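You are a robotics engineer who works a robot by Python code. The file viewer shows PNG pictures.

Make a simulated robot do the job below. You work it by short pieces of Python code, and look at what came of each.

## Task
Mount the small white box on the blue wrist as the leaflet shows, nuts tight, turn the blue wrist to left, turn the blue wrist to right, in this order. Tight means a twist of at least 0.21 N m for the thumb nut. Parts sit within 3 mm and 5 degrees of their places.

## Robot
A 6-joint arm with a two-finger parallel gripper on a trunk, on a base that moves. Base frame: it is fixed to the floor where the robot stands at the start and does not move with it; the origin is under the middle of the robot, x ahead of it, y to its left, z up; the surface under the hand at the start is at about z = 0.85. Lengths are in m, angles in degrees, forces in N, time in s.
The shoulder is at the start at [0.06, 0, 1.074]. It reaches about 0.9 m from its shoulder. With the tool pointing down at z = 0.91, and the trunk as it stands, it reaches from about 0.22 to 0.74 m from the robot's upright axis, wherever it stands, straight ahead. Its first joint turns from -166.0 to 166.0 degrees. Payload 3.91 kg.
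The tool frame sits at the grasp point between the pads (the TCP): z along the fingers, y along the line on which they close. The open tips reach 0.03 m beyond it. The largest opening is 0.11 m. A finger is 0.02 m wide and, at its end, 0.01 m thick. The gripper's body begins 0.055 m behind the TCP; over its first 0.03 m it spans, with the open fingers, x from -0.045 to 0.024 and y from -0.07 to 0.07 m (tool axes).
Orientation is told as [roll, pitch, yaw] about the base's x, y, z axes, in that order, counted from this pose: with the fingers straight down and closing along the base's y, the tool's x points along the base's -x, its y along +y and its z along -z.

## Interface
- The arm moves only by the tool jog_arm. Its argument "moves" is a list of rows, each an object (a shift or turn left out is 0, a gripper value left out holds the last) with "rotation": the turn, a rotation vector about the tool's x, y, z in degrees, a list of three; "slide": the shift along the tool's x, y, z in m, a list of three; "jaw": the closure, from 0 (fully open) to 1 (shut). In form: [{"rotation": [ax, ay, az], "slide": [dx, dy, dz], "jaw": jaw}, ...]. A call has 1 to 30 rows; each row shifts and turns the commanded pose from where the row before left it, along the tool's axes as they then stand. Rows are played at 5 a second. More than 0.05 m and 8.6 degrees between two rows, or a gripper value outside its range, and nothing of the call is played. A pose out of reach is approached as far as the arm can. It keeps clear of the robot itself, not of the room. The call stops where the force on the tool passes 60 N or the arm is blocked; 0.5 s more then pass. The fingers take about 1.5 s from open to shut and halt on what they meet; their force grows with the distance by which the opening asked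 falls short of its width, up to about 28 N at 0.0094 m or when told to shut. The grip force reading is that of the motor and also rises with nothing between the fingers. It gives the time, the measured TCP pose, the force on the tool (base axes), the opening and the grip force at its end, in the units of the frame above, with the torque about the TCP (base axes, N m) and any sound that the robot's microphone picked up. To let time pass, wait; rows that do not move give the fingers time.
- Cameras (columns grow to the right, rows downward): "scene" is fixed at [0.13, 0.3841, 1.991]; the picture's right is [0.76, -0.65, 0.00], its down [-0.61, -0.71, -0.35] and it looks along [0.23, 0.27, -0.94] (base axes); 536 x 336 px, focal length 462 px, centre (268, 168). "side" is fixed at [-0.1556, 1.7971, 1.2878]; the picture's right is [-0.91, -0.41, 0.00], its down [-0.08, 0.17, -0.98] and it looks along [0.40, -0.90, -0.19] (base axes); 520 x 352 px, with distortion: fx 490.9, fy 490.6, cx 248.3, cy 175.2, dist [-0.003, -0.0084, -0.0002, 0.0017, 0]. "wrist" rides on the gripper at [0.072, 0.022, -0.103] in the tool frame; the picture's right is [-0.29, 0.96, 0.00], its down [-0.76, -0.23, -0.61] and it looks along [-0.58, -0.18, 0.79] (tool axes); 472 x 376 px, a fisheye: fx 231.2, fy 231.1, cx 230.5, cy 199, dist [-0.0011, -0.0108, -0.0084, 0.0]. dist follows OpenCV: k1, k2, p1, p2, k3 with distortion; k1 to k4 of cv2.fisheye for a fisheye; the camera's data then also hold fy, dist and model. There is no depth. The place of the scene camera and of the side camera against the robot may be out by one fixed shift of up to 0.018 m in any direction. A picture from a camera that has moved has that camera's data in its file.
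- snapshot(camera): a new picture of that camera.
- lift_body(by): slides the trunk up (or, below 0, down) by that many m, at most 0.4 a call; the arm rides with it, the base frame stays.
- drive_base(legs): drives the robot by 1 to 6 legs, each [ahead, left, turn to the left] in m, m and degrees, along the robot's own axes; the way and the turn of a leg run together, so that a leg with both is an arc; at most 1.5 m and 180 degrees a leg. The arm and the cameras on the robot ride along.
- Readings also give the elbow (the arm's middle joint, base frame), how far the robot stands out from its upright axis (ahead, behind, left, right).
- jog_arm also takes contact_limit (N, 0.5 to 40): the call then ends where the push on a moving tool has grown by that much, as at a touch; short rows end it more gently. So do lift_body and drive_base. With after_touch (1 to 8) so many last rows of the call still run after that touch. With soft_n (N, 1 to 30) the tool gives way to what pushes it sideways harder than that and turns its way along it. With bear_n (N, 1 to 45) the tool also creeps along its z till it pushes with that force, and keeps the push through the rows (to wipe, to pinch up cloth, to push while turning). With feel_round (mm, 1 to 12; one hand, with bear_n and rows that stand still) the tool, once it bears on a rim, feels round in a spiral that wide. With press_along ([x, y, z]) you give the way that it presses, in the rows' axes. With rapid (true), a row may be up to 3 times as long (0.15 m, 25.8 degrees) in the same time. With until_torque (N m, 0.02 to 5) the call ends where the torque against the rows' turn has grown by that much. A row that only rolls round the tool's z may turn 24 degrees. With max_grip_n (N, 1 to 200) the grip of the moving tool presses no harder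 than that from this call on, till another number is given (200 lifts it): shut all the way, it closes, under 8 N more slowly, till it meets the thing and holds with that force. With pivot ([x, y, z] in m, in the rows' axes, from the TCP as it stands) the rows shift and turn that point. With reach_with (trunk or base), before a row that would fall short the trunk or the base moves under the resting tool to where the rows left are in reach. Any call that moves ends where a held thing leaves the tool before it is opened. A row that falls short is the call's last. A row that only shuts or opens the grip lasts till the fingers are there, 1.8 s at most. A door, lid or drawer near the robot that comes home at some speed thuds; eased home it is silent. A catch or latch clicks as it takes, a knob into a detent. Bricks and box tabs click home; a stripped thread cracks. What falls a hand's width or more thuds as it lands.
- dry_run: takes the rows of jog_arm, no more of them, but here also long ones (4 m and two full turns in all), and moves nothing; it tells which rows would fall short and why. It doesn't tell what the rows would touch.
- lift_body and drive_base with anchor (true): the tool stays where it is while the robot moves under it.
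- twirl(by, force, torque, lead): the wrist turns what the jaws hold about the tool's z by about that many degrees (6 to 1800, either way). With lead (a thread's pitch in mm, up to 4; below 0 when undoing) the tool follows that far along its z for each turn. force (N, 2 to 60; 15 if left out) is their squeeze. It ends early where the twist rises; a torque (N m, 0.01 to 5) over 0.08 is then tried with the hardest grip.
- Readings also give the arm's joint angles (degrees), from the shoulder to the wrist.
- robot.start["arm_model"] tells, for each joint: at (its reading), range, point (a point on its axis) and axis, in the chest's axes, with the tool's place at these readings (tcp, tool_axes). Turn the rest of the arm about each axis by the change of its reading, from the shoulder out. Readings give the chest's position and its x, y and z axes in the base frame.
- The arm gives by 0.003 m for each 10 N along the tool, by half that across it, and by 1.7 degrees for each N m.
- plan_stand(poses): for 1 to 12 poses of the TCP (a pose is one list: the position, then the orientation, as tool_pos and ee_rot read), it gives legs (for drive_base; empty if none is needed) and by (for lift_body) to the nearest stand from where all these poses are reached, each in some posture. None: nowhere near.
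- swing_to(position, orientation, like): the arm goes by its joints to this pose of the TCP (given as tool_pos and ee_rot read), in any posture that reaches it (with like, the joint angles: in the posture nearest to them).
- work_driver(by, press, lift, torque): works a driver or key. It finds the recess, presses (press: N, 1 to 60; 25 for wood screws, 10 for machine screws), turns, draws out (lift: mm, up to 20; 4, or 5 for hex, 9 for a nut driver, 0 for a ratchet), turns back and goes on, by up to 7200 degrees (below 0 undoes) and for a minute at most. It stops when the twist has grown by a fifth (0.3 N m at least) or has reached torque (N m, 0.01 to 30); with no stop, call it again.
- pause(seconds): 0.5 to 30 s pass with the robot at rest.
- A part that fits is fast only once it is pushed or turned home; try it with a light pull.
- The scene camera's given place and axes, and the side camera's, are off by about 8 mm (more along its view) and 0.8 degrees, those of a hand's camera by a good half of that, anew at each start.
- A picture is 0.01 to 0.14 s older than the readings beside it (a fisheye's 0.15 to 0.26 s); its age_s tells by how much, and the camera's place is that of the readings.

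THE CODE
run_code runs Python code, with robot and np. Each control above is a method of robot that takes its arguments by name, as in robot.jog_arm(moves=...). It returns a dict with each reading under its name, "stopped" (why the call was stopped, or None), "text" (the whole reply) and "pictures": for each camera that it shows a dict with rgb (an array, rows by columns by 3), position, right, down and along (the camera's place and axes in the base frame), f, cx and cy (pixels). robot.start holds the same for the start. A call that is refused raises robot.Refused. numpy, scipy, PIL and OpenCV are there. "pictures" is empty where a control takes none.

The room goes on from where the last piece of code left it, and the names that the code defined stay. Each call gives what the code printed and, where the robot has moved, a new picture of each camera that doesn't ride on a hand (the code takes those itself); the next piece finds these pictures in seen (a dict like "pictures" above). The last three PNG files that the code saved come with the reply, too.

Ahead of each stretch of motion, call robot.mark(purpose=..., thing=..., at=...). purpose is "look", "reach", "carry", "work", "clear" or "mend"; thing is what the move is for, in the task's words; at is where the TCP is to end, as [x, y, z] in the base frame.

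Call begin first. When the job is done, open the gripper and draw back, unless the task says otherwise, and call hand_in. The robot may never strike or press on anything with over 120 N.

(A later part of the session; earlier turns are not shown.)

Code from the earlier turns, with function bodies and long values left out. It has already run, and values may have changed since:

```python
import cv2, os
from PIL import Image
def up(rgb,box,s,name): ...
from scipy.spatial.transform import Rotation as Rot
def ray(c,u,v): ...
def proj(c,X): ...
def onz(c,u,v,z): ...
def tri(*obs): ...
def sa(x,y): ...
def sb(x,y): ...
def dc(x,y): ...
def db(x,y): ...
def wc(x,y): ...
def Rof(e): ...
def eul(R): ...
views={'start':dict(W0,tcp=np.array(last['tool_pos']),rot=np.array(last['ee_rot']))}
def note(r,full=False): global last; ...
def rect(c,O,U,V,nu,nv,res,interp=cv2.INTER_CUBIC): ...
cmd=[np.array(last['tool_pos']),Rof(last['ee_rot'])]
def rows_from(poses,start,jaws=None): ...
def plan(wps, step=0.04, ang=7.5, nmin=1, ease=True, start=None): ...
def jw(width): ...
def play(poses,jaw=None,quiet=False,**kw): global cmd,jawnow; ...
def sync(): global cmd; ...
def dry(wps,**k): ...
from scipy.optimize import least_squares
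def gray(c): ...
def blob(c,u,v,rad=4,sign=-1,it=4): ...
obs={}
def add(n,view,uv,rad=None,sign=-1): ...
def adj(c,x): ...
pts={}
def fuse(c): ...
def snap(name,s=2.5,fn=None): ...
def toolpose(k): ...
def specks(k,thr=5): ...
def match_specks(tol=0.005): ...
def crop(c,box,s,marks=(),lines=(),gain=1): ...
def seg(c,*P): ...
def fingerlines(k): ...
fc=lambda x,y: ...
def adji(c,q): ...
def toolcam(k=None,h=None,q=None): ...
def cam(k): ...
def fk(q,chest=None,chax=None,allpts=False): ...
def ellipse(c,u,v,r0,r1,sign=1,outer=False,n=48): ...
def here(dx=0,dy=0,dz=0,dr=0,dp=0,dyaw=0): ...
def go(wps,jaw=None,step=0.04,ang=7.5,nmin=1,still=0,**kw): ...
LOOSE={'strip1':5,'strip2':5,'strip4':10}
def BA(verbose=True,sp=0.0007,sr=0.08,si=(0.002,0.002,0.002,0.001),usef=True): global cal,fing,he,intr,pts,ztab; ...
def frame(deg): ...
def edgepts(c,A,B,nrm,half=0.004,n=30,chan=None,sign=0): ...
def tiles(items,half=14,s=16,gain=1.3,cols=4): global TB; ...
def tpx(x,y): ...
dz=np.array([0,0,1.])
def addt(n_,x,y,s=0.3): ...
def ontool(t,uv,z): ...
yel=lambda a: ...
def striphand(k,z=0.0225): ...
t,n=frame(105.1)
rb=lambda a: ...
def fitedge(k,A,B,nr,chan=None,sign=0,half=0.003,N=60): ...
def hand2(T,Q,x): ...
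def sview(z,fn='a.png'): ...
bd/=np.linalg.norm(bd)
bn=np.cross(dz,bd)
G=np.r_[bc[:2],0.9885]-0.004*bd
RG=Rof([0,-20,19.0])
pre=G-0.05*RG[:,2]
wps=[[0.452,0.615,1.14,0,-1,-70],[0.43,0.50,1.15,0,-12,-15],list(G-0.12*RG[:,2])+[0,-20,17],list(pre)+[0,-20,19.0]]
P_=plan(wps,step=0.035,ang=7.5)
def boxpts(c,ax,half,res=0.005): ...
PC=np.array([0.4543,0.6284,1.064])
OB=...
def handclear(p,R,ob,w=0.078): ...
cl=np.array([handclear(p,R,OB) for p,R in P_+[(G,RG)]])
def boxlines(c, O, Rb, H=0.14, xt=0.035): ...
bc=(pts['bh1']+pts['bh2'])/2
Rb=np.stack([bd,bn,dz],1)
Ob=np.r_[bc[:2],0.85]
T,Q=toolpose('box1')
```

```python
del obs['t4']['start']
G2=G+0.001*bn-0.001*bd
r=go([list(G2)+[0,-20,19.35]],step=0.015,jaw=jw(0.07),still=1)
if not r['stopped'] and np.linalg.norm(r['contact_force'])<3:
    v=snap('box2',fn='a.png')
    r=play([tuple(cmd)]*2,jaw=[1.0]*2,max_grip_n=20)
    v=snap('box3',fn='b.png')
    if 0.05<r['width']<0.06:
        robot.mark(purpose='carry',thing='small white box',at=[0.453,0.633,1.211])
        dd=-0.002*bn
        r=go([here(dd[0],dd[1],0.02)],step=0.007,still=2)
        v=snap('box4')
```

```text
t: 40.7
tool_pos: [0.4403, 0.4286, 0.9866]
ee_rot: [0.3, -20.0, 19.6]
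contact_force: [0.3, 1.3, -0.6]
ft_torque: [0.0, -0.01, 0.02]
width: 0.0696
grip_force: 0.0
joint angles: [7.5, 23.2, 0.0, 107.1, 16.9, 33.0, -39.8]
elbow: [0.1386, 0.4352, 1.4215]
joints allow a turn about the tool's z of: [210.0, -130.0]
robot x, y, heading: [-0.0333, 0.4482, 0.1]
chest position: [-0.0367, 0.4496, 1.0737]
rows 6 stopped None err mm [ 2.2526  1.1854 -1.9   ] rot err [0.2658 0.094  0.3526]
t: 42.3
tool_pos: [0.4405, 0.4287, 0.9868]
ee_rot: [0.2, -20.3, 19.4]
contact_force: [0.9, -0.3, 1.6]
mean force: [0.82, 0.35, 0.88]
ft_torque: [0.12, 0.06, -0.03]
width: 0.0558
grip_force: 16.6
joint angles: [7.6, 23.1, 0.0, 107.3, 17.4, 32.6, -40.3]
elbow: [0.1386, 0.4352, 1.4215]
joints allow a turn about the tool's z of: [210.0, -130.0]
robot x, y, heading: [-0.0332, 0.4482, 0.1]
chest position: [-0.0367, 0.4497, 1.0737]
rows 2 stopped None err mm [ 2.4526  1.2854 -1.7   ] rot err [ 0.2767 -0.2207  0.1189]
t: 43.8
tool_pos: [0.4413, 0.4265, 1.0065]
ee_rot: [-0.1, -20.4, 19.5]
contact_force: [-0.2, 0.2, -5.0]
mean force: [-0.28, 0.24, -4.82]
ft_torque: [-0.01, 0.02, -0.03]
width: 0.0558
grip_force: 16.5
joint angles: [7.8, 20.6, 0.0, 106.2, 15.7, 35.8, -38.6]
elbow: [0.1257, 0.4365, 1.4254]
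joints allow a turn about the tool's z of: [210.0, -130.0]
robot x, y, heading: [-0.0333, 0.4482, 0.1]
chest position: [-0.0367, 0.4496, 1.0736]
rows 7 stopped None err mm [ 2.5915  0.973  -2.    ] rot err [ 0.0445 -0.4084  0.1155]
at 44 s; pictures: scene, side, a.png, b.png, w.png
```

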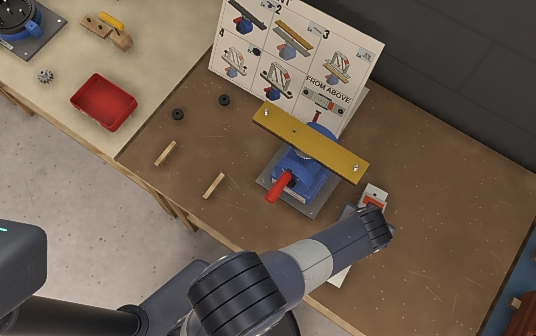

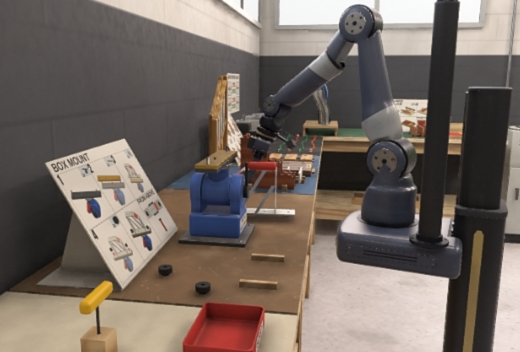

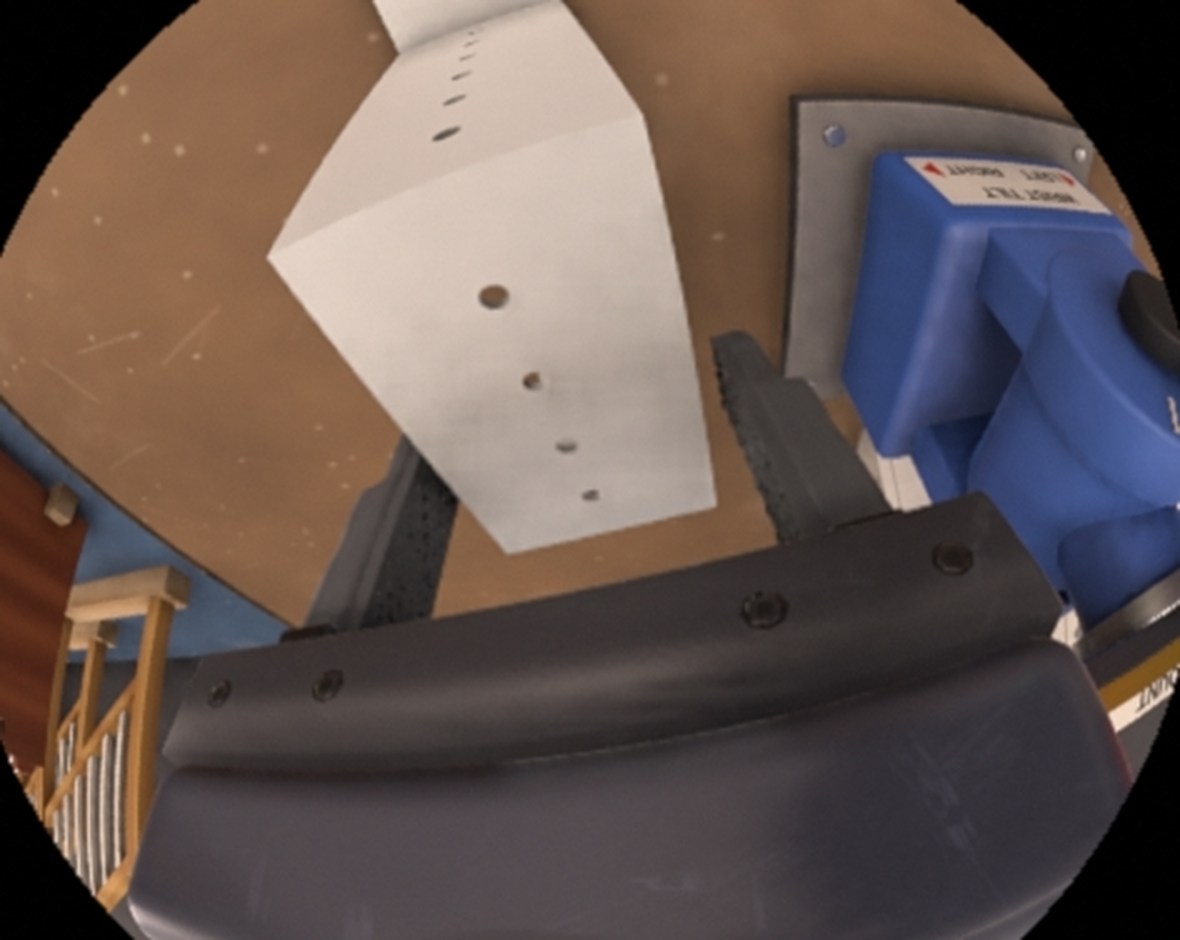

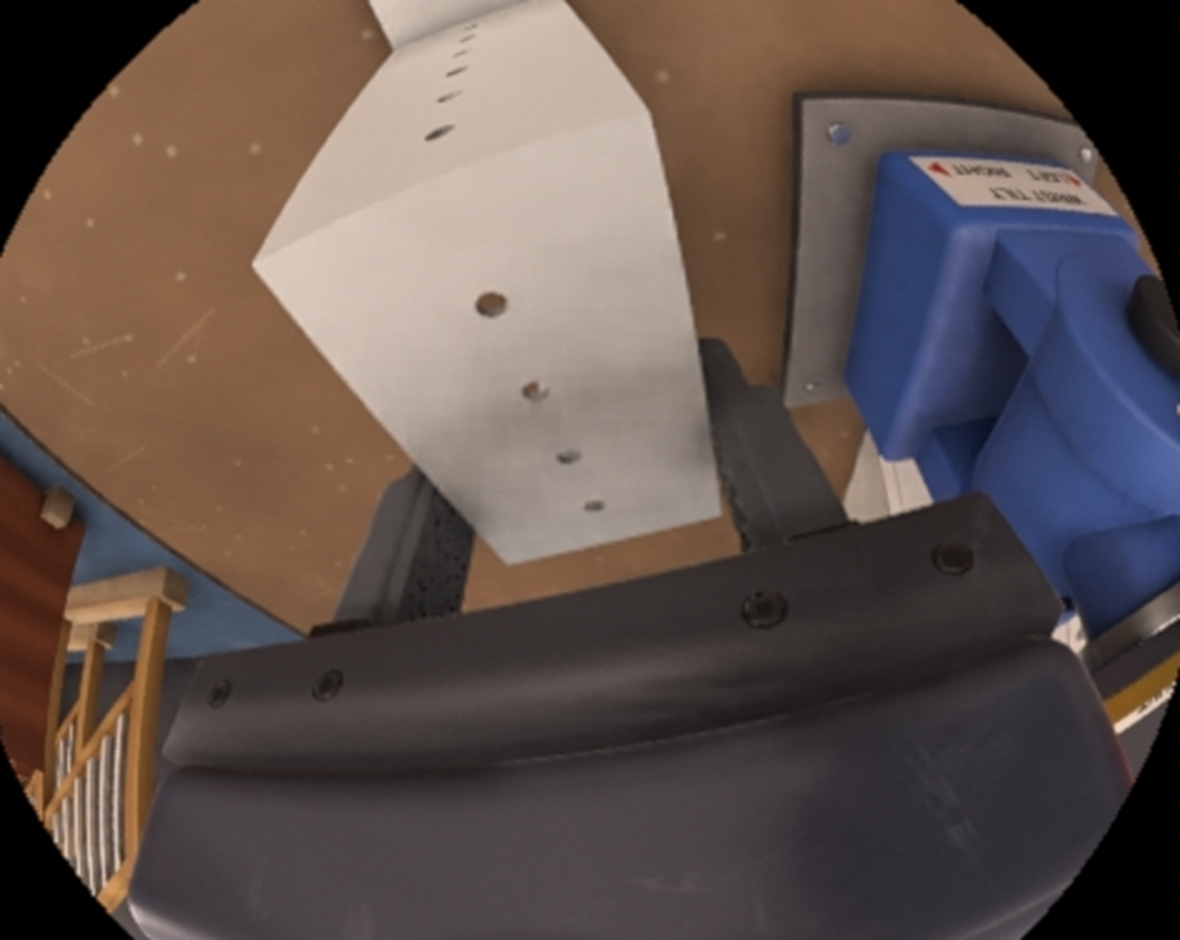

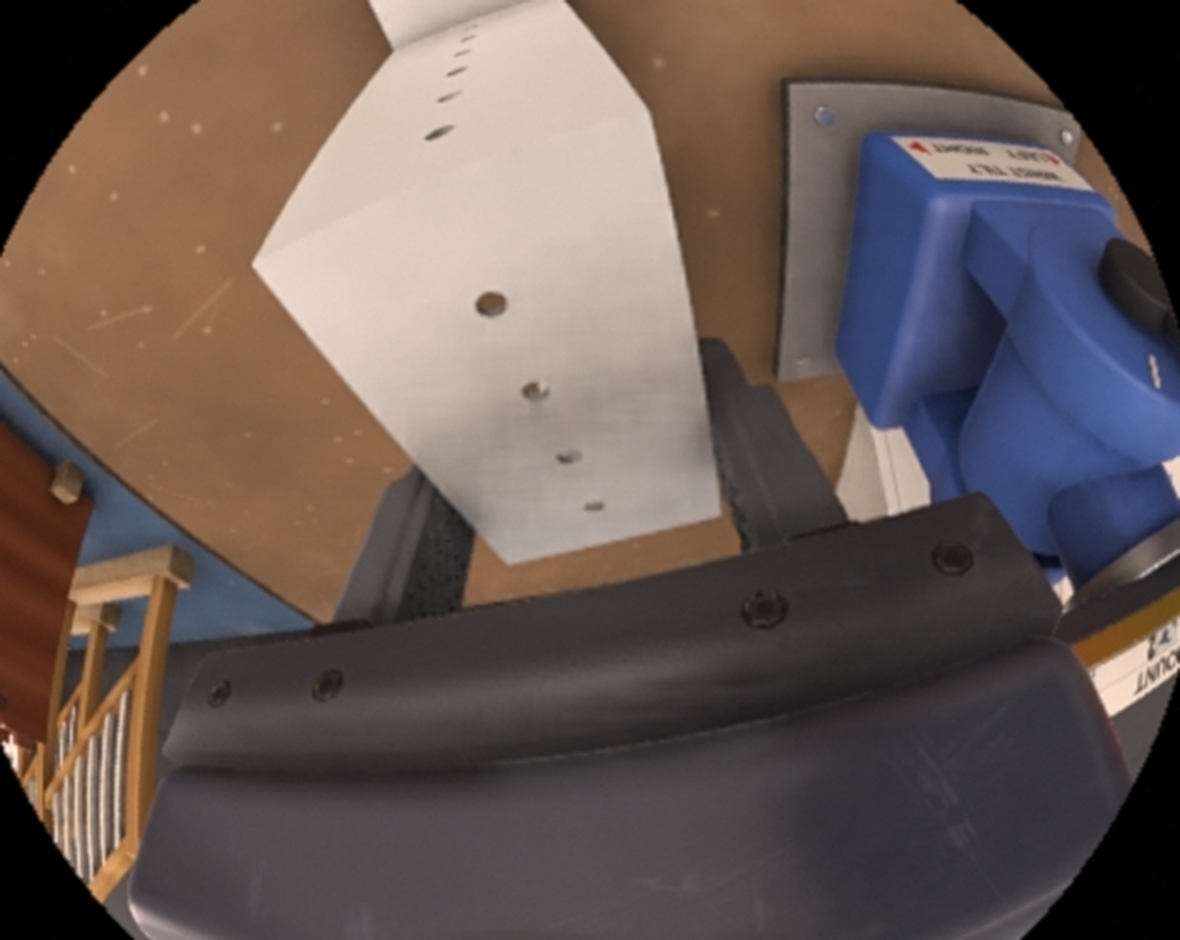

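```python
LOOSE['box2']=8
match_specks(0.005); BA([])
Hb=0.140
def boxfit(k,init,c=None):
    tc=c or toolcam(k); x=np.zeros(6); O0,R0_=init
    E=[((-0.07,-0.028,Hb),(0.02,-0.028,Hb),(0,-1,0)),((-0.07,0.028,Hb),(0.02,0.028,Hb),(0,1,0)),((0.0255,-0.024,Hb),(0.0255,0.024,Hb),(1,0,0)),
       ((-0.075,-0.028,Hb-0.005),(-0.075,-0.028,0.012),(0,-1,0)),((-0.075,0.028,Hb-0.005),(-0.075,0.028,0.012),(0,1,0)),((-0.08,-0.028,0.003),(-0.10,-0.028,0.003),(0,-1,0))]
    O,R=O0,R0_
    for it in range(3):
        data=[]
        for A,B,nr in E:
            A=np.array(A);B=np.array(B)
            for e in edgepts(tc,O+R@A,O+R@B,R@np.array(nr,float),0.003 if it==0 else 0.002,25,lambda a:a[...,2],-1):
                data.append((ray(tc,*e[0])[1],A,B))
        Dd=np.array([d[0] for d in data]);AA=np.array([d[1] for d in data]);BB=np.array([d[2] for d in data])
        def f(x):
            O=O0+R0_@x[:3];R=R0_@Rot.from_rotvec(x[3:6]).as_matrix()
            N=np.cross(O+AA@R.T-tc['position'],O+BB@R.T-tc['position']); N/=np.linalg.norm(N,axis=1)[:,None]
            return np.r_[(N*Dd).sum(1)*231/0.3,x[:3]/0.002,x[3:]/0.01]
        s=least_squares(f,x,loss='soft_l1',x_scale=0.001); x=s.x; O=O0+R0_@x[:3];R=R0_@Rot.from_rotvec(x[3:6]).as_matrix()
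    print(k,'shift mm (box axes)',np.round(x[:3]*1000,2),'rot',np.round(np.degrees(x[3:]),2),'rms px %.2f'%(np.sqrt((s.fun[:-6]**2).mean())*0.3),len(Dd))
    return O,R
for k in ('box1','box2','box3'): boxfit(k,(Ob,Rb),cam(k))
T,Q=toolpose('box3'); print(T,eul(Q)); init=(Q.T@(Ob-T),Q.T@Rb)
for k in ('box3','box4'): BH=boxfit(k,init)
print(pts['sLt'],pts['pint'],onz(cam('pass1'),*obs['sRt']['pass1'],1.090))
for k in ('over2','over3'):
    T,Q=toolpose(k); print(k,hand2(T,Q,0),eul(Q)[2]+0.4+180)
```

```text
specks 84 {'start': 50, 'stand': 51, 'pass1': 43, 'strip1': 18, 'S': 112, 'strip2': 12, 'strip3': 9, 'strip4': 19, 'strip5': 11, 'strip6': 10, 'strip7': 11, 'carry1': 12, 'over1': 22, 'over2': 26, 'over3': 29, 'box1': 47, 'box2': 40, 'box3': 41, 'box4': 40}
cost 449 n 783 he mm [-1.   1.9  4.7] deg [-0.37  0.06  0.03] sd [0.2 0.4 0.7] [0.07 0.09 0.07] ztab 0.8496 0.0007 intr [ 0.0011  0.0023 -0.0001 -0.0007] fing [-0.0003  0.0009 -0.0004]
D 11 rms 0.30 [-13.5   3.3  -9.9] [0.12 0.18 0.3 ]
S 83 rms 0.23 [-5.6 -2.1  2.8] [-0.49  0.21  0.5 ]
box1 42 rms 0.11 [ 0.1 -0.5  0. ] [ 0.02 -0.04 -0.04]
box2 15 rms 0.72 [-1.4 -1.5  5.1] [ 0.14  0.03 -0.02]
box3 31 rms 0.22 [-0.1 -0.1  0.4] [-0.03 -0.07 -0.05]
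box4 33 rms 0.22 [-0.8 -0.9  0.7] [ 0.01  0.   -0.02]
carry1 16 rms 0.13 [ 0.3  0.2 -0.4] [ 0.02  0.03 -0.02]
over1 20 rms 0.22 [0.1 0.2 0.7] [-0.01 -0.07 -0.04]
over2 22 rms 0.10 [0.1 0.2 0.8] [ 0.   -0.02  0.  ]
over3 25 rms 0.24 [-0.4 -1.2  0.6] [ 0.01 -0.02  0.08]
pass1 47 rms 0.17 [-0.1  0.3 -1.6] [-0.02  0.02 -0.04]
stand 41 rms 0.28 [-0.1  1.9 -0.2] [0.04 0.   0.1 ]
start 43 rms 0.22 [ 1.   0.3 -0.7] [ 0.02 -0.04 -0.05]
strip1 18 rms 0.07 [-0.6 -0.9  4.9] [-0.05 -0.1   0.05]
strip2 10 rms 0.08 [-0.4 -0.7  4.3] [-0.04  0.04 -0.02]
strip3 7 rms 0.04 [ 0.3 -0.1 -0.3] [-0.02 -0.01  0.01]
strip4 17 rms 0.06 [-0.1 -0.4  0.7] [-0.03 -0.15  0.04]
strip5 7 rms 0.08 [-0.3 -0.1  0. ] [-0.01 -0.    0.04]
strip6 5 rms 0.07 [ 0.6 -0.3  0.1] [ 0.   -0.03 -0.  ]
strip7 6 rms 0.06 [-0.5  0.2 -0.5] [-0.01  0.03  0.03]
box1 shift mm (box axes) [-0.23  0.11  0.04] rot [-0.22 -0.02 -0.1 ] rms px 0.24 150
box2 shift mm (box axes) [-0.32 -0.06  0.1 ] rot [ 0.02  0.11 -0.05] rms px 0.24 142
box3 shift mm (box axes) [-0.33  0.13 -0.13] rot [-0.45  0.05 -0.1 ] rms px 0.27 136
[0.4399 0.4283 0.9873] [  0.0907 -20.3438  19.3759]
box3 shift mm (box axes) [-0.33  0.13 -0.13] rot [-0.45  0.05 -0.1 ] rms px 0.27 136
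box4 shift mm (box axes) [-0.28  0.14 -0.12] rot [-0.45  0.02 -0.12] rms px 0.25 136
[0.4248 0.7392 1.0902] [0.444  0.6671 1.0792] [0.4847 0.5184 1.09  ]
over2 [0.455  0.6288 1.0924] 104.95618667729046
over3 [0.4544 0.6283 1.0725] 104.94175805769648
at 44 s; pictures: none, as the robot has not moved
```

```python
BHo=BH[0].copy(); BHr=BH[1]@Rot.from_rotvec([0.15,0,0],degrees=True).as_matrix()
PC=np.array([0.4547,0.6286,1.064]); t,n=frame(105.1)
Rt=np.stack([-t,n,dz],1); print(np.linalg.det(Rt))
Qg=Rt@BHr.T; Tg=np.r_[PC[:2],1.072]-Qg@BHo; eg=eul(Qg); print(Tg,eg)
e0=eul(cmd[1])
wps=[list(cmd[0]-0.015*bn+[0,0,0.08])+list(e0),list(cmd[0]-0.012*bn+[0,0,0.20])+[0,-20,e0[2]-4],[0.447,0.47,1.255,0,-20,-12],list(Tg+[0,-0.015,0.038])+[eg[0],eg[1],eg[2]+4],list(Tg+[0,0,0.026])+list(eg)]
P_=plan(wps,step=0.03,ang=7); print(len(P_))
def boxclear(p,R):
    q=(OB-(p+R@BHo))@(R@BHr)
    return min(np.linalg.norm(np.maximum(np.abs(q-c)-h,0),axis=1).min() for c,h in (([0,0,0.0015],[0.135,0.028,0.0015]),([0,0,0.07],[0.075,0.028,0.07])))
cb=np.array([boxclear(*p) for p in P_]); ch=np.array([min(handclear(*p,OB,0.056)) for p in P_]); print(np.round(cb,3));print(np.round(ch,3))
dr=robot.dry_run(moves=rows_from(P_+[(Tg,Qg)],cmd))['text']; print(dr)
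if cb[:-3].min()>0.014 and ch.min()>0.015 and 'every row' in dr:
    robot.mark(purpose='carry',thing='small white box',at=[float(x) for x in Tg])
    r=play(P_+[P_[-1]]*2,jaw=[1.0]*(len(P_)+2),max_grip_n=200)
    v=snap('box5'); B5=boxfit('box5',BH)
    T,Q=toolpose('box5'); print(T-Tg,eul(Q)-eg); sview((T+Q@BHo)[2]+0.003)
```

```text
1.0
[0.4541 0.6316 1.2094] [  0.4077 -20.367  -74.8205]
22
[0.044 0.035 0.038 0.039 0.039 0.04  0.041 0.041 0.041 0.041 0.041 0.035 0.029 0.027 0.027 0.026 0.025 0.024 0.023 0.021 0.016 0.008]
[0.025 0.039 0.033 0.033 0.046 0.069 0.095 0.116 0.127 0.132 0.135 0.135 0.134 0.134 0.135 0.137 0.14  0.142 0.146 0.145 0.139 0.131]
every row is in reach
t: 49.5
tool_pos: [0.4534, 0.6329, 1.2349]
ee_rot: [0.9, -20.2, -74.5]
contact_force: [0.2, -0.1, -4.8]
mean force: [-0.05, -0.13, -5.15]
ft_torque: [0.03, 0.0, 0.01]
width: 0.0558
grip_force: 28.0
joint angles: [-31.4, 27.2, 0.0, 54.7, -20.1, 102.1, 102.3]
elbow: [0.1407, 0.5214, 1.4113]
joints allow a turn about the tool's z of: [70.0, -270.0]
robot x, y, heading: [-0.0333, 0.4482, 0.1]
chest position: [-0.0362, 0.4512, 1.0737]
rows 24 stopped None err mm [-0.6862  1.3194 -0.5419] rot err [ 0.2832 -0.4012  0.4912]
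box5 shift mm (box axes) [ 0.64  0.02 -0.09] rot [-0.03 -0.29  0.07] rms px 0.71 134
[-0.001   0.0009  0.0259] [0.489  0.1499 0.2632]
at 49 s; pictures: scene, side, w.png, a.png
```

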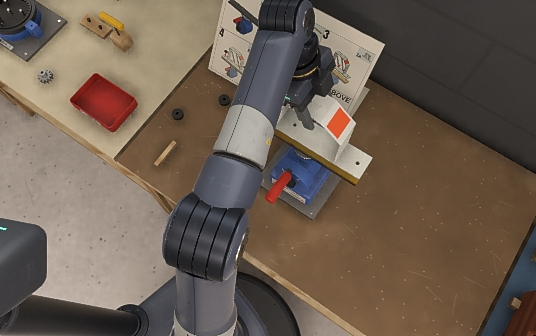

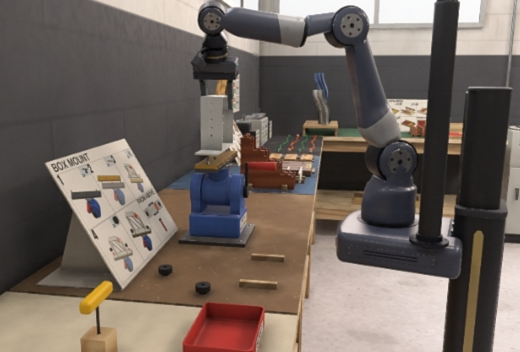

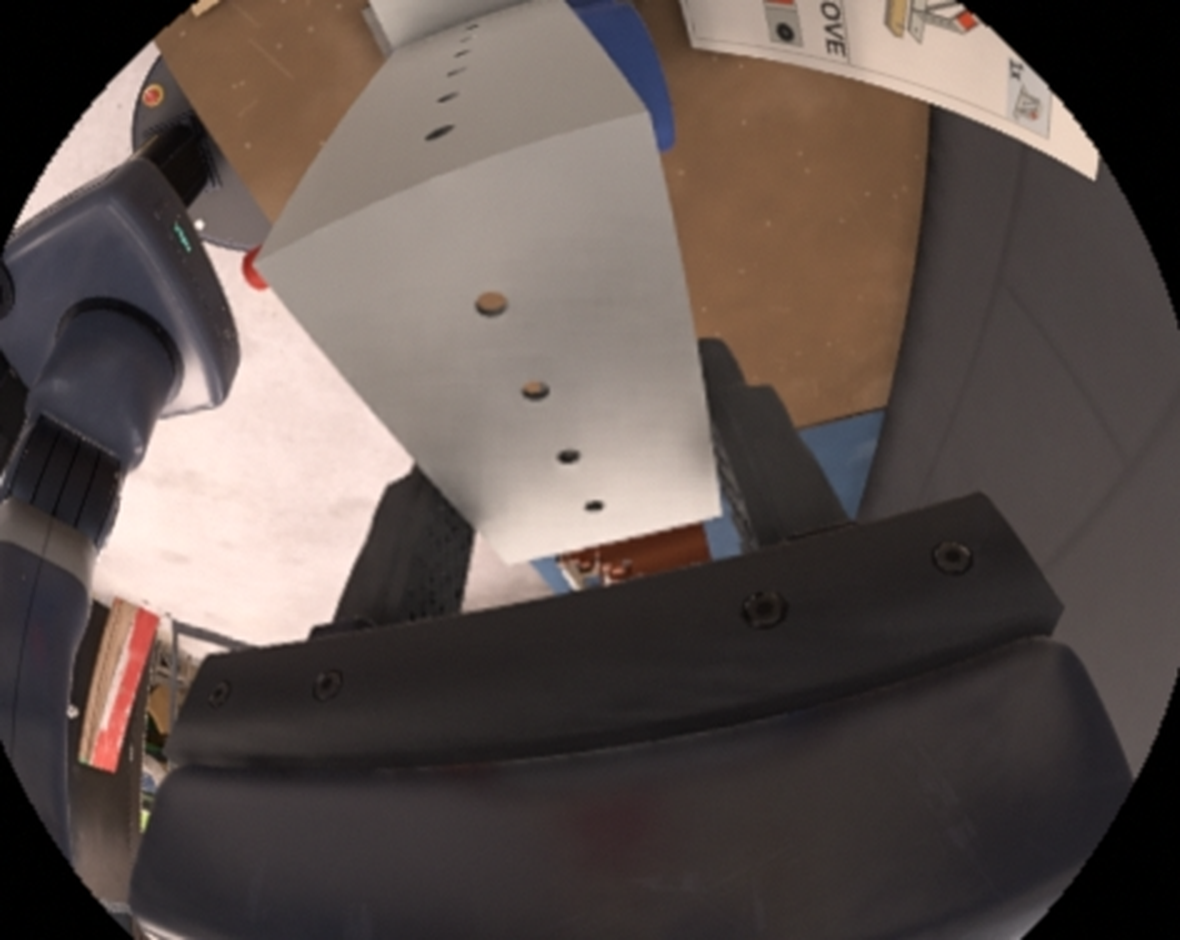

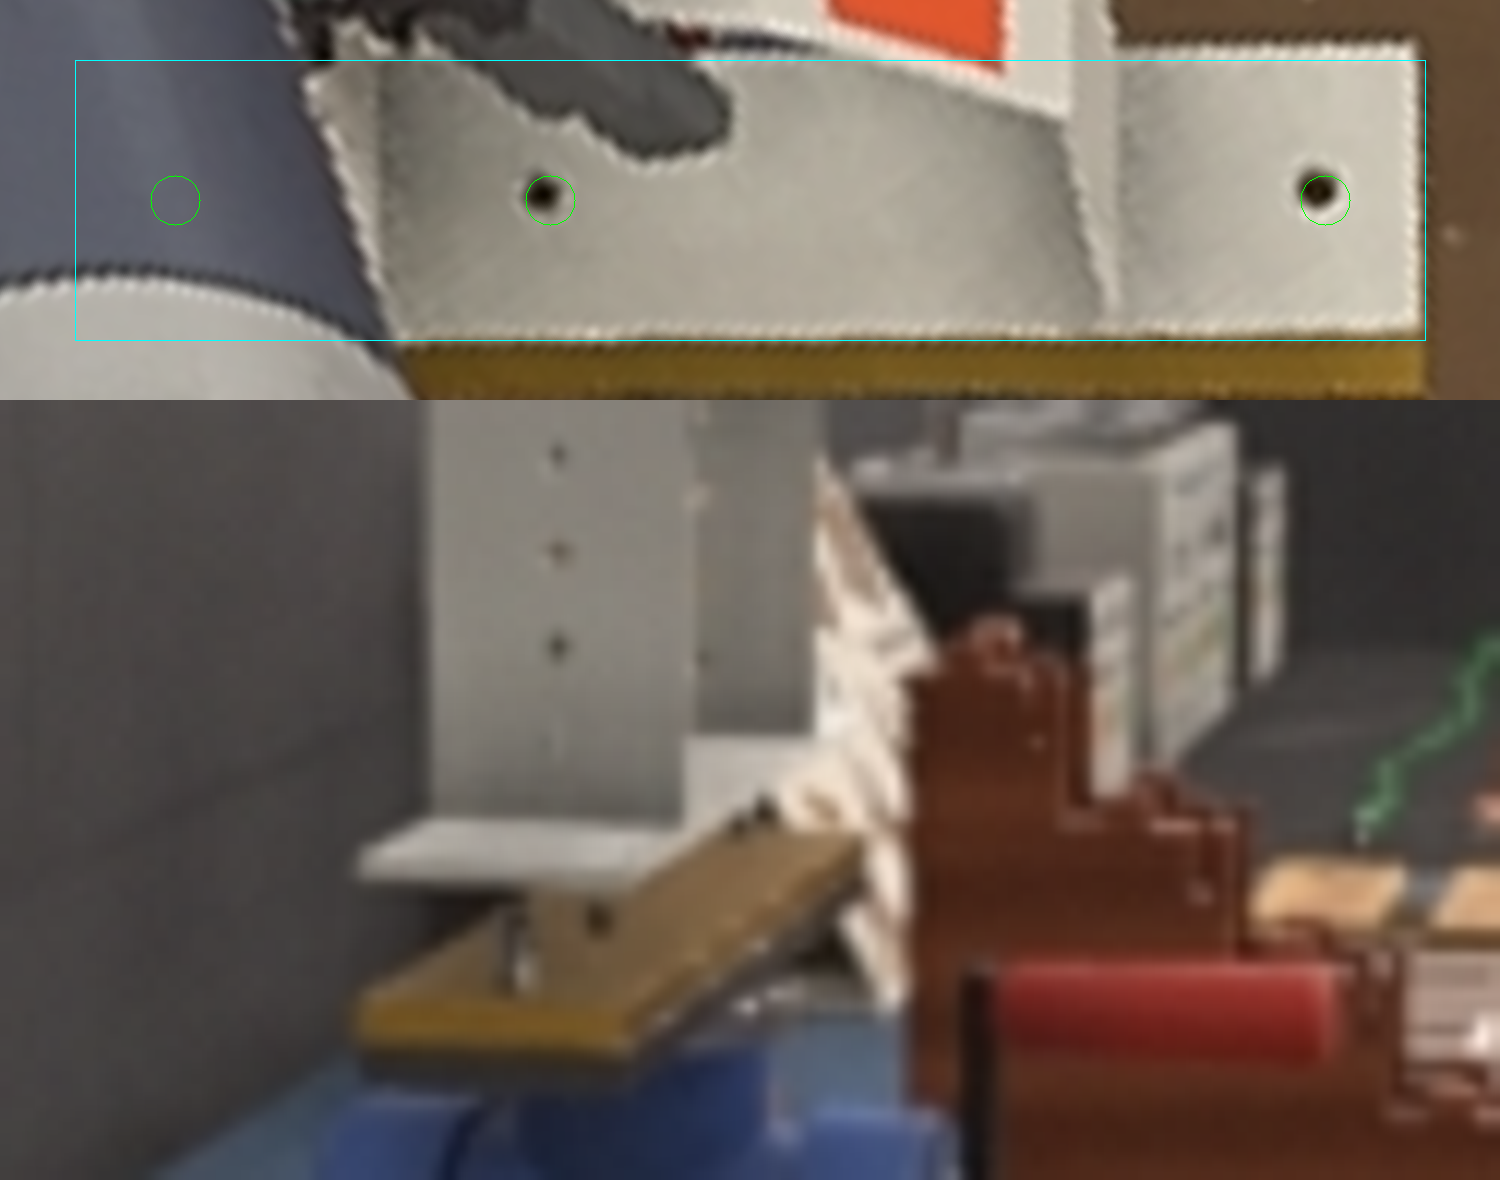

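```python
match_specks(0.005); 
import io,contextlib
def BAq(*a,**k):
    f=io.StringIO()
    with contextlib.redirect_stdout(f): BA(*a,**k)
    L=f.getvalue().split('\n'); names=list(views)[-3:]
    print('\n'.join(l for l in L if l and (l.split()[0] not in views or l.split()[0] in names)))
BAq(['sLt','pint'])
def tn(X): return np.round(np.array([(X-PC)@t,(X-PC)@n,X[2]])*1000,1)
def boxrep(k):
    T,Q=toolpose(k); O=T+Q@BHo;R=Q@BHr
    print('by hand',[tn(O+R@[x,0,0.003]) for x in (-0.115,-0.04,0.115)],'rot about (-t,n,z)',Rot.from_matrix(Rt.T@R).as_rotvec(degrees=True))
    Sn=dict(cam('S'),rgb=robot.snapshot(camera='scene')['pictures']['scene']['rgb'])
    for x in (-0.04,0.115):
        X=O+R@[x,0,0.0015]; print('scene',tn(onz(Sn,*blob(Sn,*proj(Sn,X)[0],3),X[2])))
    return O,R
O,R=boxrep('box5')
print('studs',tn(pts['sLt']),tn(pts['pint']),tn(onz(cam('pass1'),*obs['sRt']['pass1'],1.090)))
c=cam('S'); print('pin in scene',tn(onz(c,*blob(c,*obs['pint']['S'],2,1),1.079)))
ims=[]
for c,z in ((cam('S'),1.090),(cam('S'),1.064)):
    im=rect(c,np.r_[PC[:2],z],-t,-n,1500,400,0.0002)
    cv2.rectangle(im,(75,60),(1425,340),(0,255,255),1)
    for x in (175,550,1325): cv2.circle(im,(x,200),25,(0,255,0),1)
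    ims.append(im)
Image.fromarray(np.vstack(ims)).save('a.png')
Dn=dict(cam('D'),rgb=seen['side']['rgb'])
Image.fromarray(crop(Dn,(185,90,255,180),14,lines=boxlines(Dn,O,R,xt=0.025)+[seg(Dn,*[np.r_[PC[:2],1.072]+a*0.135*t+b*0.028*n for a,b in ((1,1),(1,-1),(-1,-1),(-1,1),(1,1))])],gain=1.3)).save('b.png')
```

```text
specks 84 {'start': 50, 'stand': 51, 'pass1': 43, 'strip1': 18, 'S': 112, 'strip2': 12, 'strip3': 9, 'strip4': 19, 'strip5': 11, 'strip6': 10, 'strip7': 11, 'carry1': 12, 'over1': 22, 'over2': 26, 'over3': 29, 'box1': 47, 'box2': 40, 'box3': 41, 'box4': 40, 'box5': 21}
cost 454 n 841 he mm [-1.   2.   4.4] deg [-0.37  0.04  0.04] sd [0.2 0.4 0.7] [0.07 0.09 0.06] ztab 0.8499 0.0007 intr [ 0.001   0.0023 -0.0001 -0.0008] fing [-0.0003  0.001  -0.0005]
box3 30 rms 0.11 [-0.  -0.2  0.5] [-0.02 -0.06 -0.04]
box4 33 rms 0.18 [-0.7 -1.   0.8] [-0.    0.   -0.01]
box5 17 rms 0.32 [0.  0.7 0.1] [ 0.04 -0.04 -0.08]
sLt [0.4247 0.7391 1.0904] [0.5 0.5 0.9] max res 0.4
pint [0.444  0.667  1.0794] [0.4 0.4 0.9] max res 1.0
by hand [array([ 117.2,   -0.2, 1101.2]), array([  42.2,    0.3, 1101. ]), array([-112.8,    1.2, 1100.5])] rot about (-t,n,z) [0.502  0.1757 0.3495]
scene [  41.8    1.1 1099.5]
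scene [-113.7    2.1 1099. ]
studs [ 114.5   -0.1 1090.4] [  39.9   -0.4 1079.4] [-114.2    0.2 1090. ]
pin in scene [  39.3   -0.4 1079. ]
at 49 s; pictures: a.png, b.png
```

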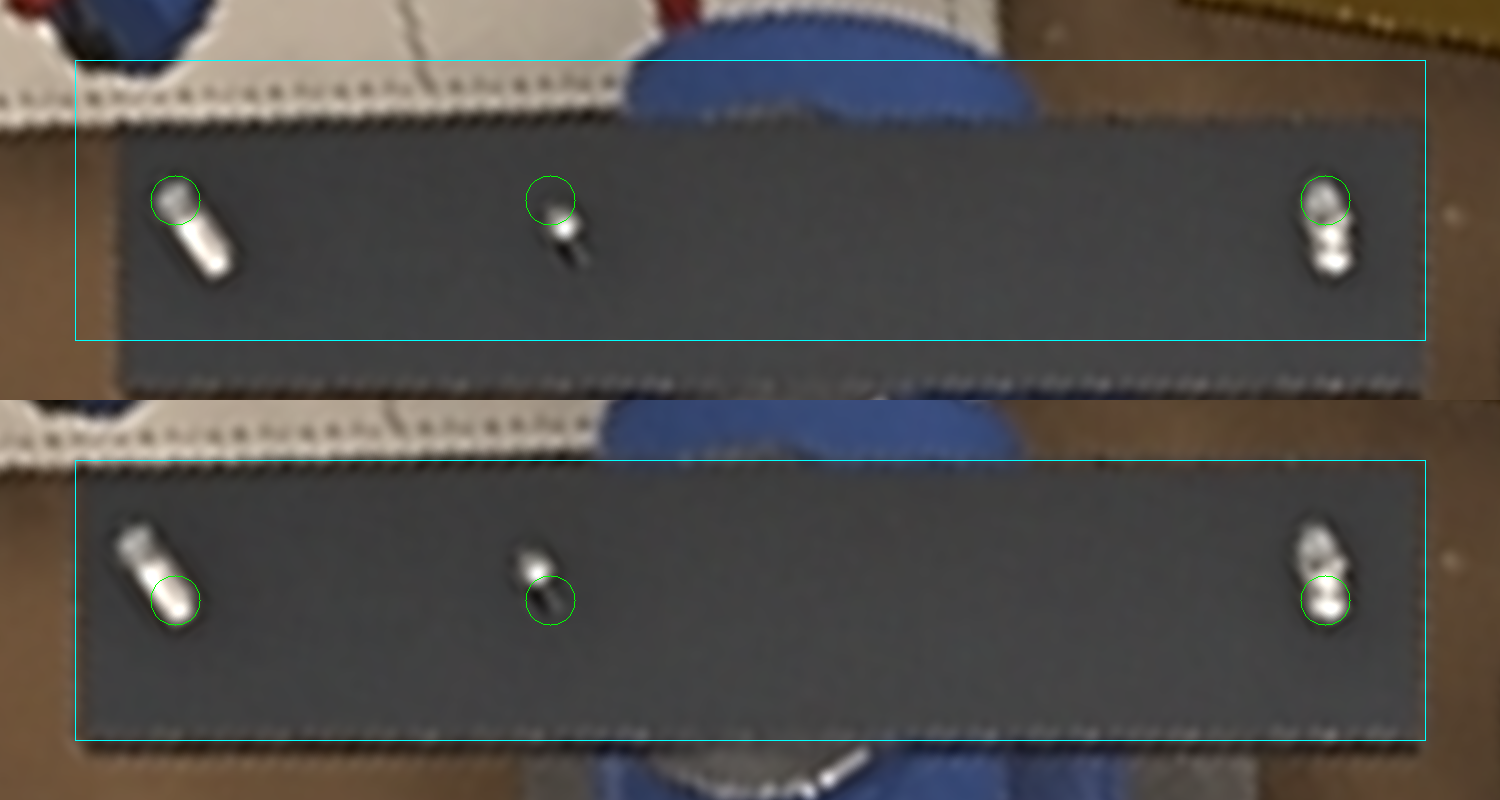

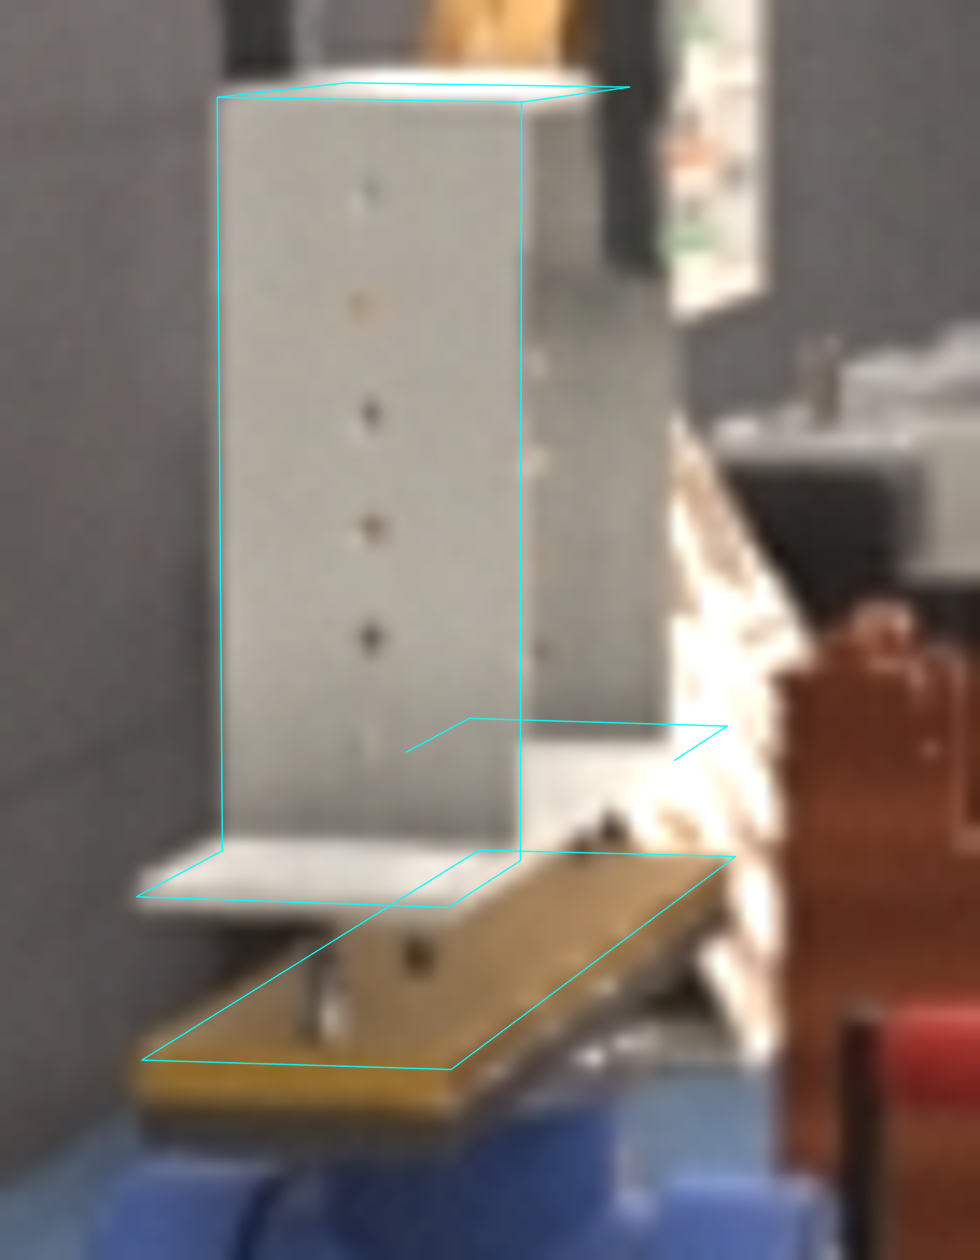

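```python
def corrected(shift,rv_deg,piv):
    dR=Rot.from_rotvec(rv_deg,degrees=True).as_matrix()
    return list(piv+dR@(cmd[0]-piv)+shift)+list(eul(dR@cmd[1]))
wp=corrected(-0.0018*t-0.001*n-0.005*dz,Rt@np.array([-0.4,-0.15,-0.3]),O)
r=go([wp],step=0.003,nmin=2,still=2)
v=snap('box6'); match_specks(0.005); BAq([]); O,R=boxrep('box6')
```

```text
t: 50.4
tool_pos: [0.453, 0.6293, 1.2309]
ee_rot: [0.4, -20.5, -75.0]
contact_force: [1.0, -0.2, -5.5]
mean force: [-0.35, -0.46, -5.1]
ft_torque: [-0.01, 0.0, 0.01]
width: 0.0558
grip_force: 27.3
joint angles: [-31.2, 27.4, 0.0, 55.3, -20.2, 102.0, 102.7]
elbow: [0.1429, 0.5205, 1.412]
joints allow a turn about the tool's z of: [70.0, -270.0]
robot x, y, heading: [-0.0333, 0.4482, 0.1]
chest position: [-0.0362, 0.4512, 1.0737]
rows 4 stopped None err mm [-1.4282 -0.881   0.4613] rot err [ 0.1181 -0.3749  0.1183]
specks 83 {'start': 50, 'stand': 51, 'pass1': 43, 'strip1': 18, 'S': 112, 'strip2': 12, 'strip3': 9, 'strip4': 19, 'strip5': 11, 'strip6': 10, 'strip7': 11, 'carry1': 12, 'over1': 22, 'over2': 26, 'over3': 29, 'box1': 47, 'box2': 40, 'box3': 41, 'box4': 40, 'box5': 21, 'box6': 18}
cost 425 n 863 he mm [-0.9  2.1  4.3] deg [-0.36  0.04  0.05] sd [0.2 0.4 0.7] [0.06 0.09 0.06] ztab 0.8500 0.0007 intr [ 0.001   0.0023 -0.0001 -0.0008] fing [-0.0003  0.001  -0.0005]
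box4 31 rms 0.10 [-0.7 -1.   0.8] [-0.01 -0.   -0.01]
box5 18 rms 0.27 [-0.1  0.5  0. ] [ 0.03 -0.03 -0.09]
box6 16 rms 0.17 [0.7 0.5 0.3] [ 0.07 -0.07  0.03]
by hand [array([ 113.6,   -0.4, 1096.2]), array([  38.6,   -0.6, 1096.4]), array([-116.4,   -1.1, 1096.7])] rot about (-t,n,z) [ 0.0761 -0.1078 -0.1827]
scene [  39.    -0.  1094.9]
scene [-116.3    0.2 1095.2]
at 50 s; pictures: scene, side, w.png
```

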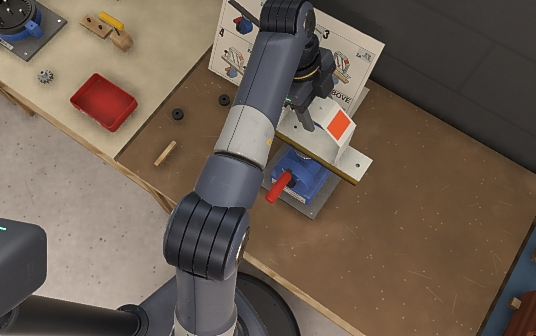

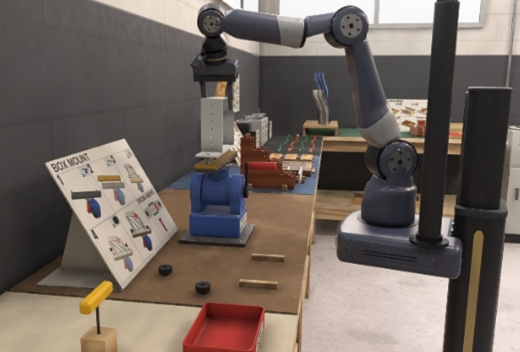

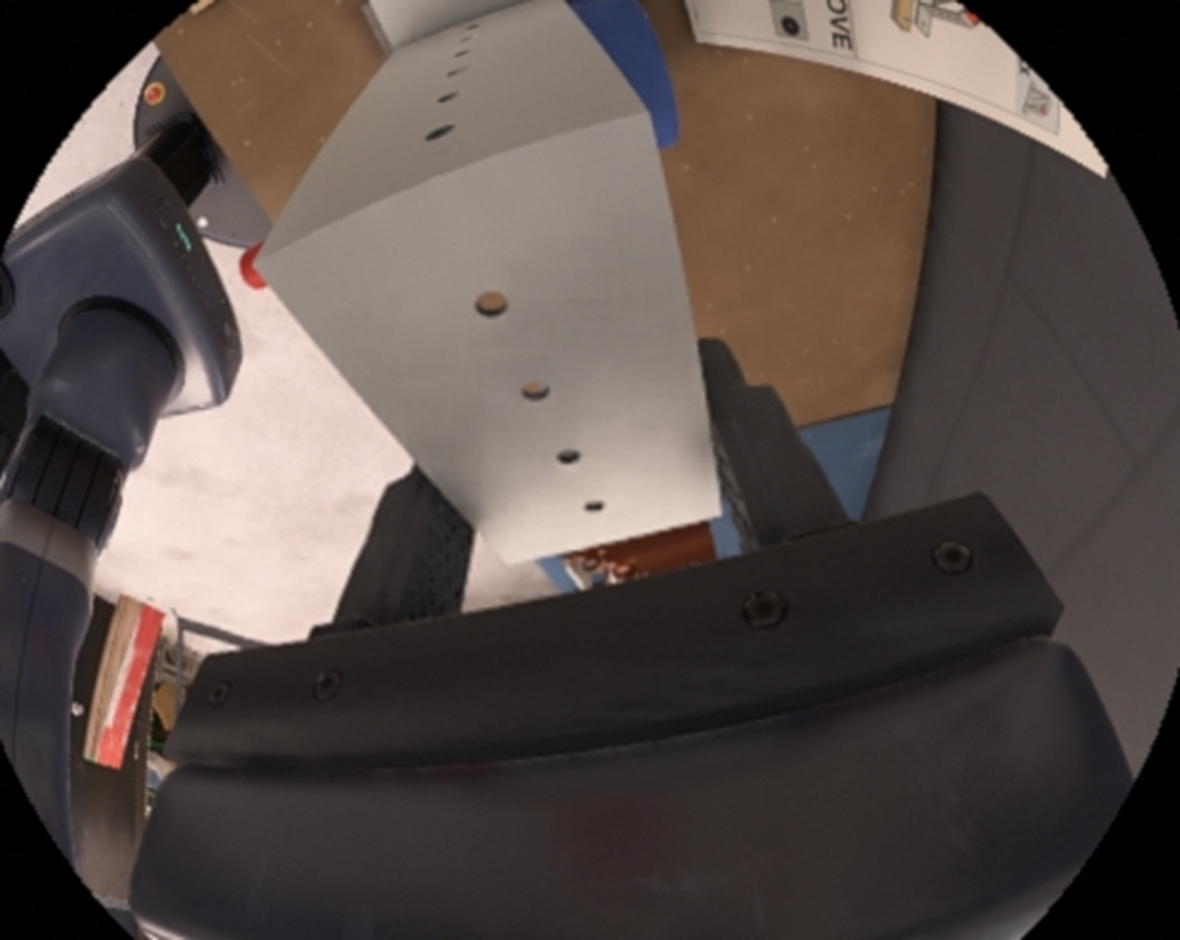

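```python
dd=0.001*t+0.0002*n
r=go([here(dd[0],dd[1],-0.001),here(dd[0],dd[1],-0.009)],step=0.002,still=2,contact_limit=2)
v=snap('box7'); match_specks(0.005); BAq([]); O,R=boxrep('box7'); sview(O[2]+0.003)
def boxslip(k):
    for p in ((491,304),(535,391),(568,457),(594,506),(439,132)):
        a=np.array(blob(views['box6'],*wc(*p),8));b=np.array(blob(views[k],*wc(*p),8)); print(np.round(b-a,2),end=' ')
    print()
boxslip('box7')
```

```text
t: 52.4
tool_pos: [0.4538, 0.6303, 1.2227]
ee_rot: [0.4, -20.5, -75.0]
contact_force: [-0.4, 0.4, -5.4]
mean force: [0.04, -0.56, -4.78]
ft_torque: [0.0, 0.01, -0.01]
width: 0.0558
grip_force: 28.0
joint angles: [-31.3, 27.5, 0.0, 56.5, -20.1, 100.7, 103.3]
elbow: [0.1459, 0.5251, 1.4105]
joints allow a turn about the tool's z of: [60.0, -270.0]
robot x, y, heading: [-0.0333, 0.4482, 0.1]
chest position: [-0.0362, 0.4512, 1.0737]
rows 9 stopped None err mm [-0.5608 -0.8986  1.2613] rot err [ 0.1181 -0.3749  0.1183]
specks 82 {'start': 50, 'stand': 51, 'pass1': 43, 'strip1': 18, 'S': 112, 'strip2': 12, 'strip3': 9, 'strip4': 19, 'strip5': 11, 'strip6': 10, 'strip7': 11, 'carry1': 12, 'over1': 22, 'over2': 26, 'over3': 29, 'box1': 47, 'box2': 40, 'box3': 41, 'box4': 40, 'box5': 21, 'box6': 18, 'box7': 19}
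cost 408 n 883 he mm [-0.9  2.1  4.2] deg [-0.37  0.05  0.05] sd [0.2 0.4 0.7] [0.06 0.09 0.06] ztab 0.8501 0.0007 intr [ 0.0009  0.0027  0.0001 -0.0008] fing [-0.0003  0.001  -0.0005]
box5 17 rms 0.21 [-0.1  0.6  0.2] [ 0.03 -0.03 -0.1 ]
box6 15 rms 0.12 [0.6 0.6 0.4] [ 0.07 -0.07  0.02]
box7 16 rms 0.18 [-0.   0.1  0.3] [ 0.01 -0.01 -0.01]
by hand [array([ 114.7,    0.6, 1088.2]), array([  39.7,    0.4, 1088.3]), array([-115.3,    0. , 1088.5])] rot about (-t,n,z) [ 0.0722 -0.086  -0.1438]
scene [  39.8    0.2 1086.8]
scene [-115.7    1.  1087. ]
[0.06 0.1 ] [0.01 0.  ] [ 0. -0.] [-0.03  0.01] [-0.  0.]
at 52 s; pictures: scene, side, w.png, a.png
```

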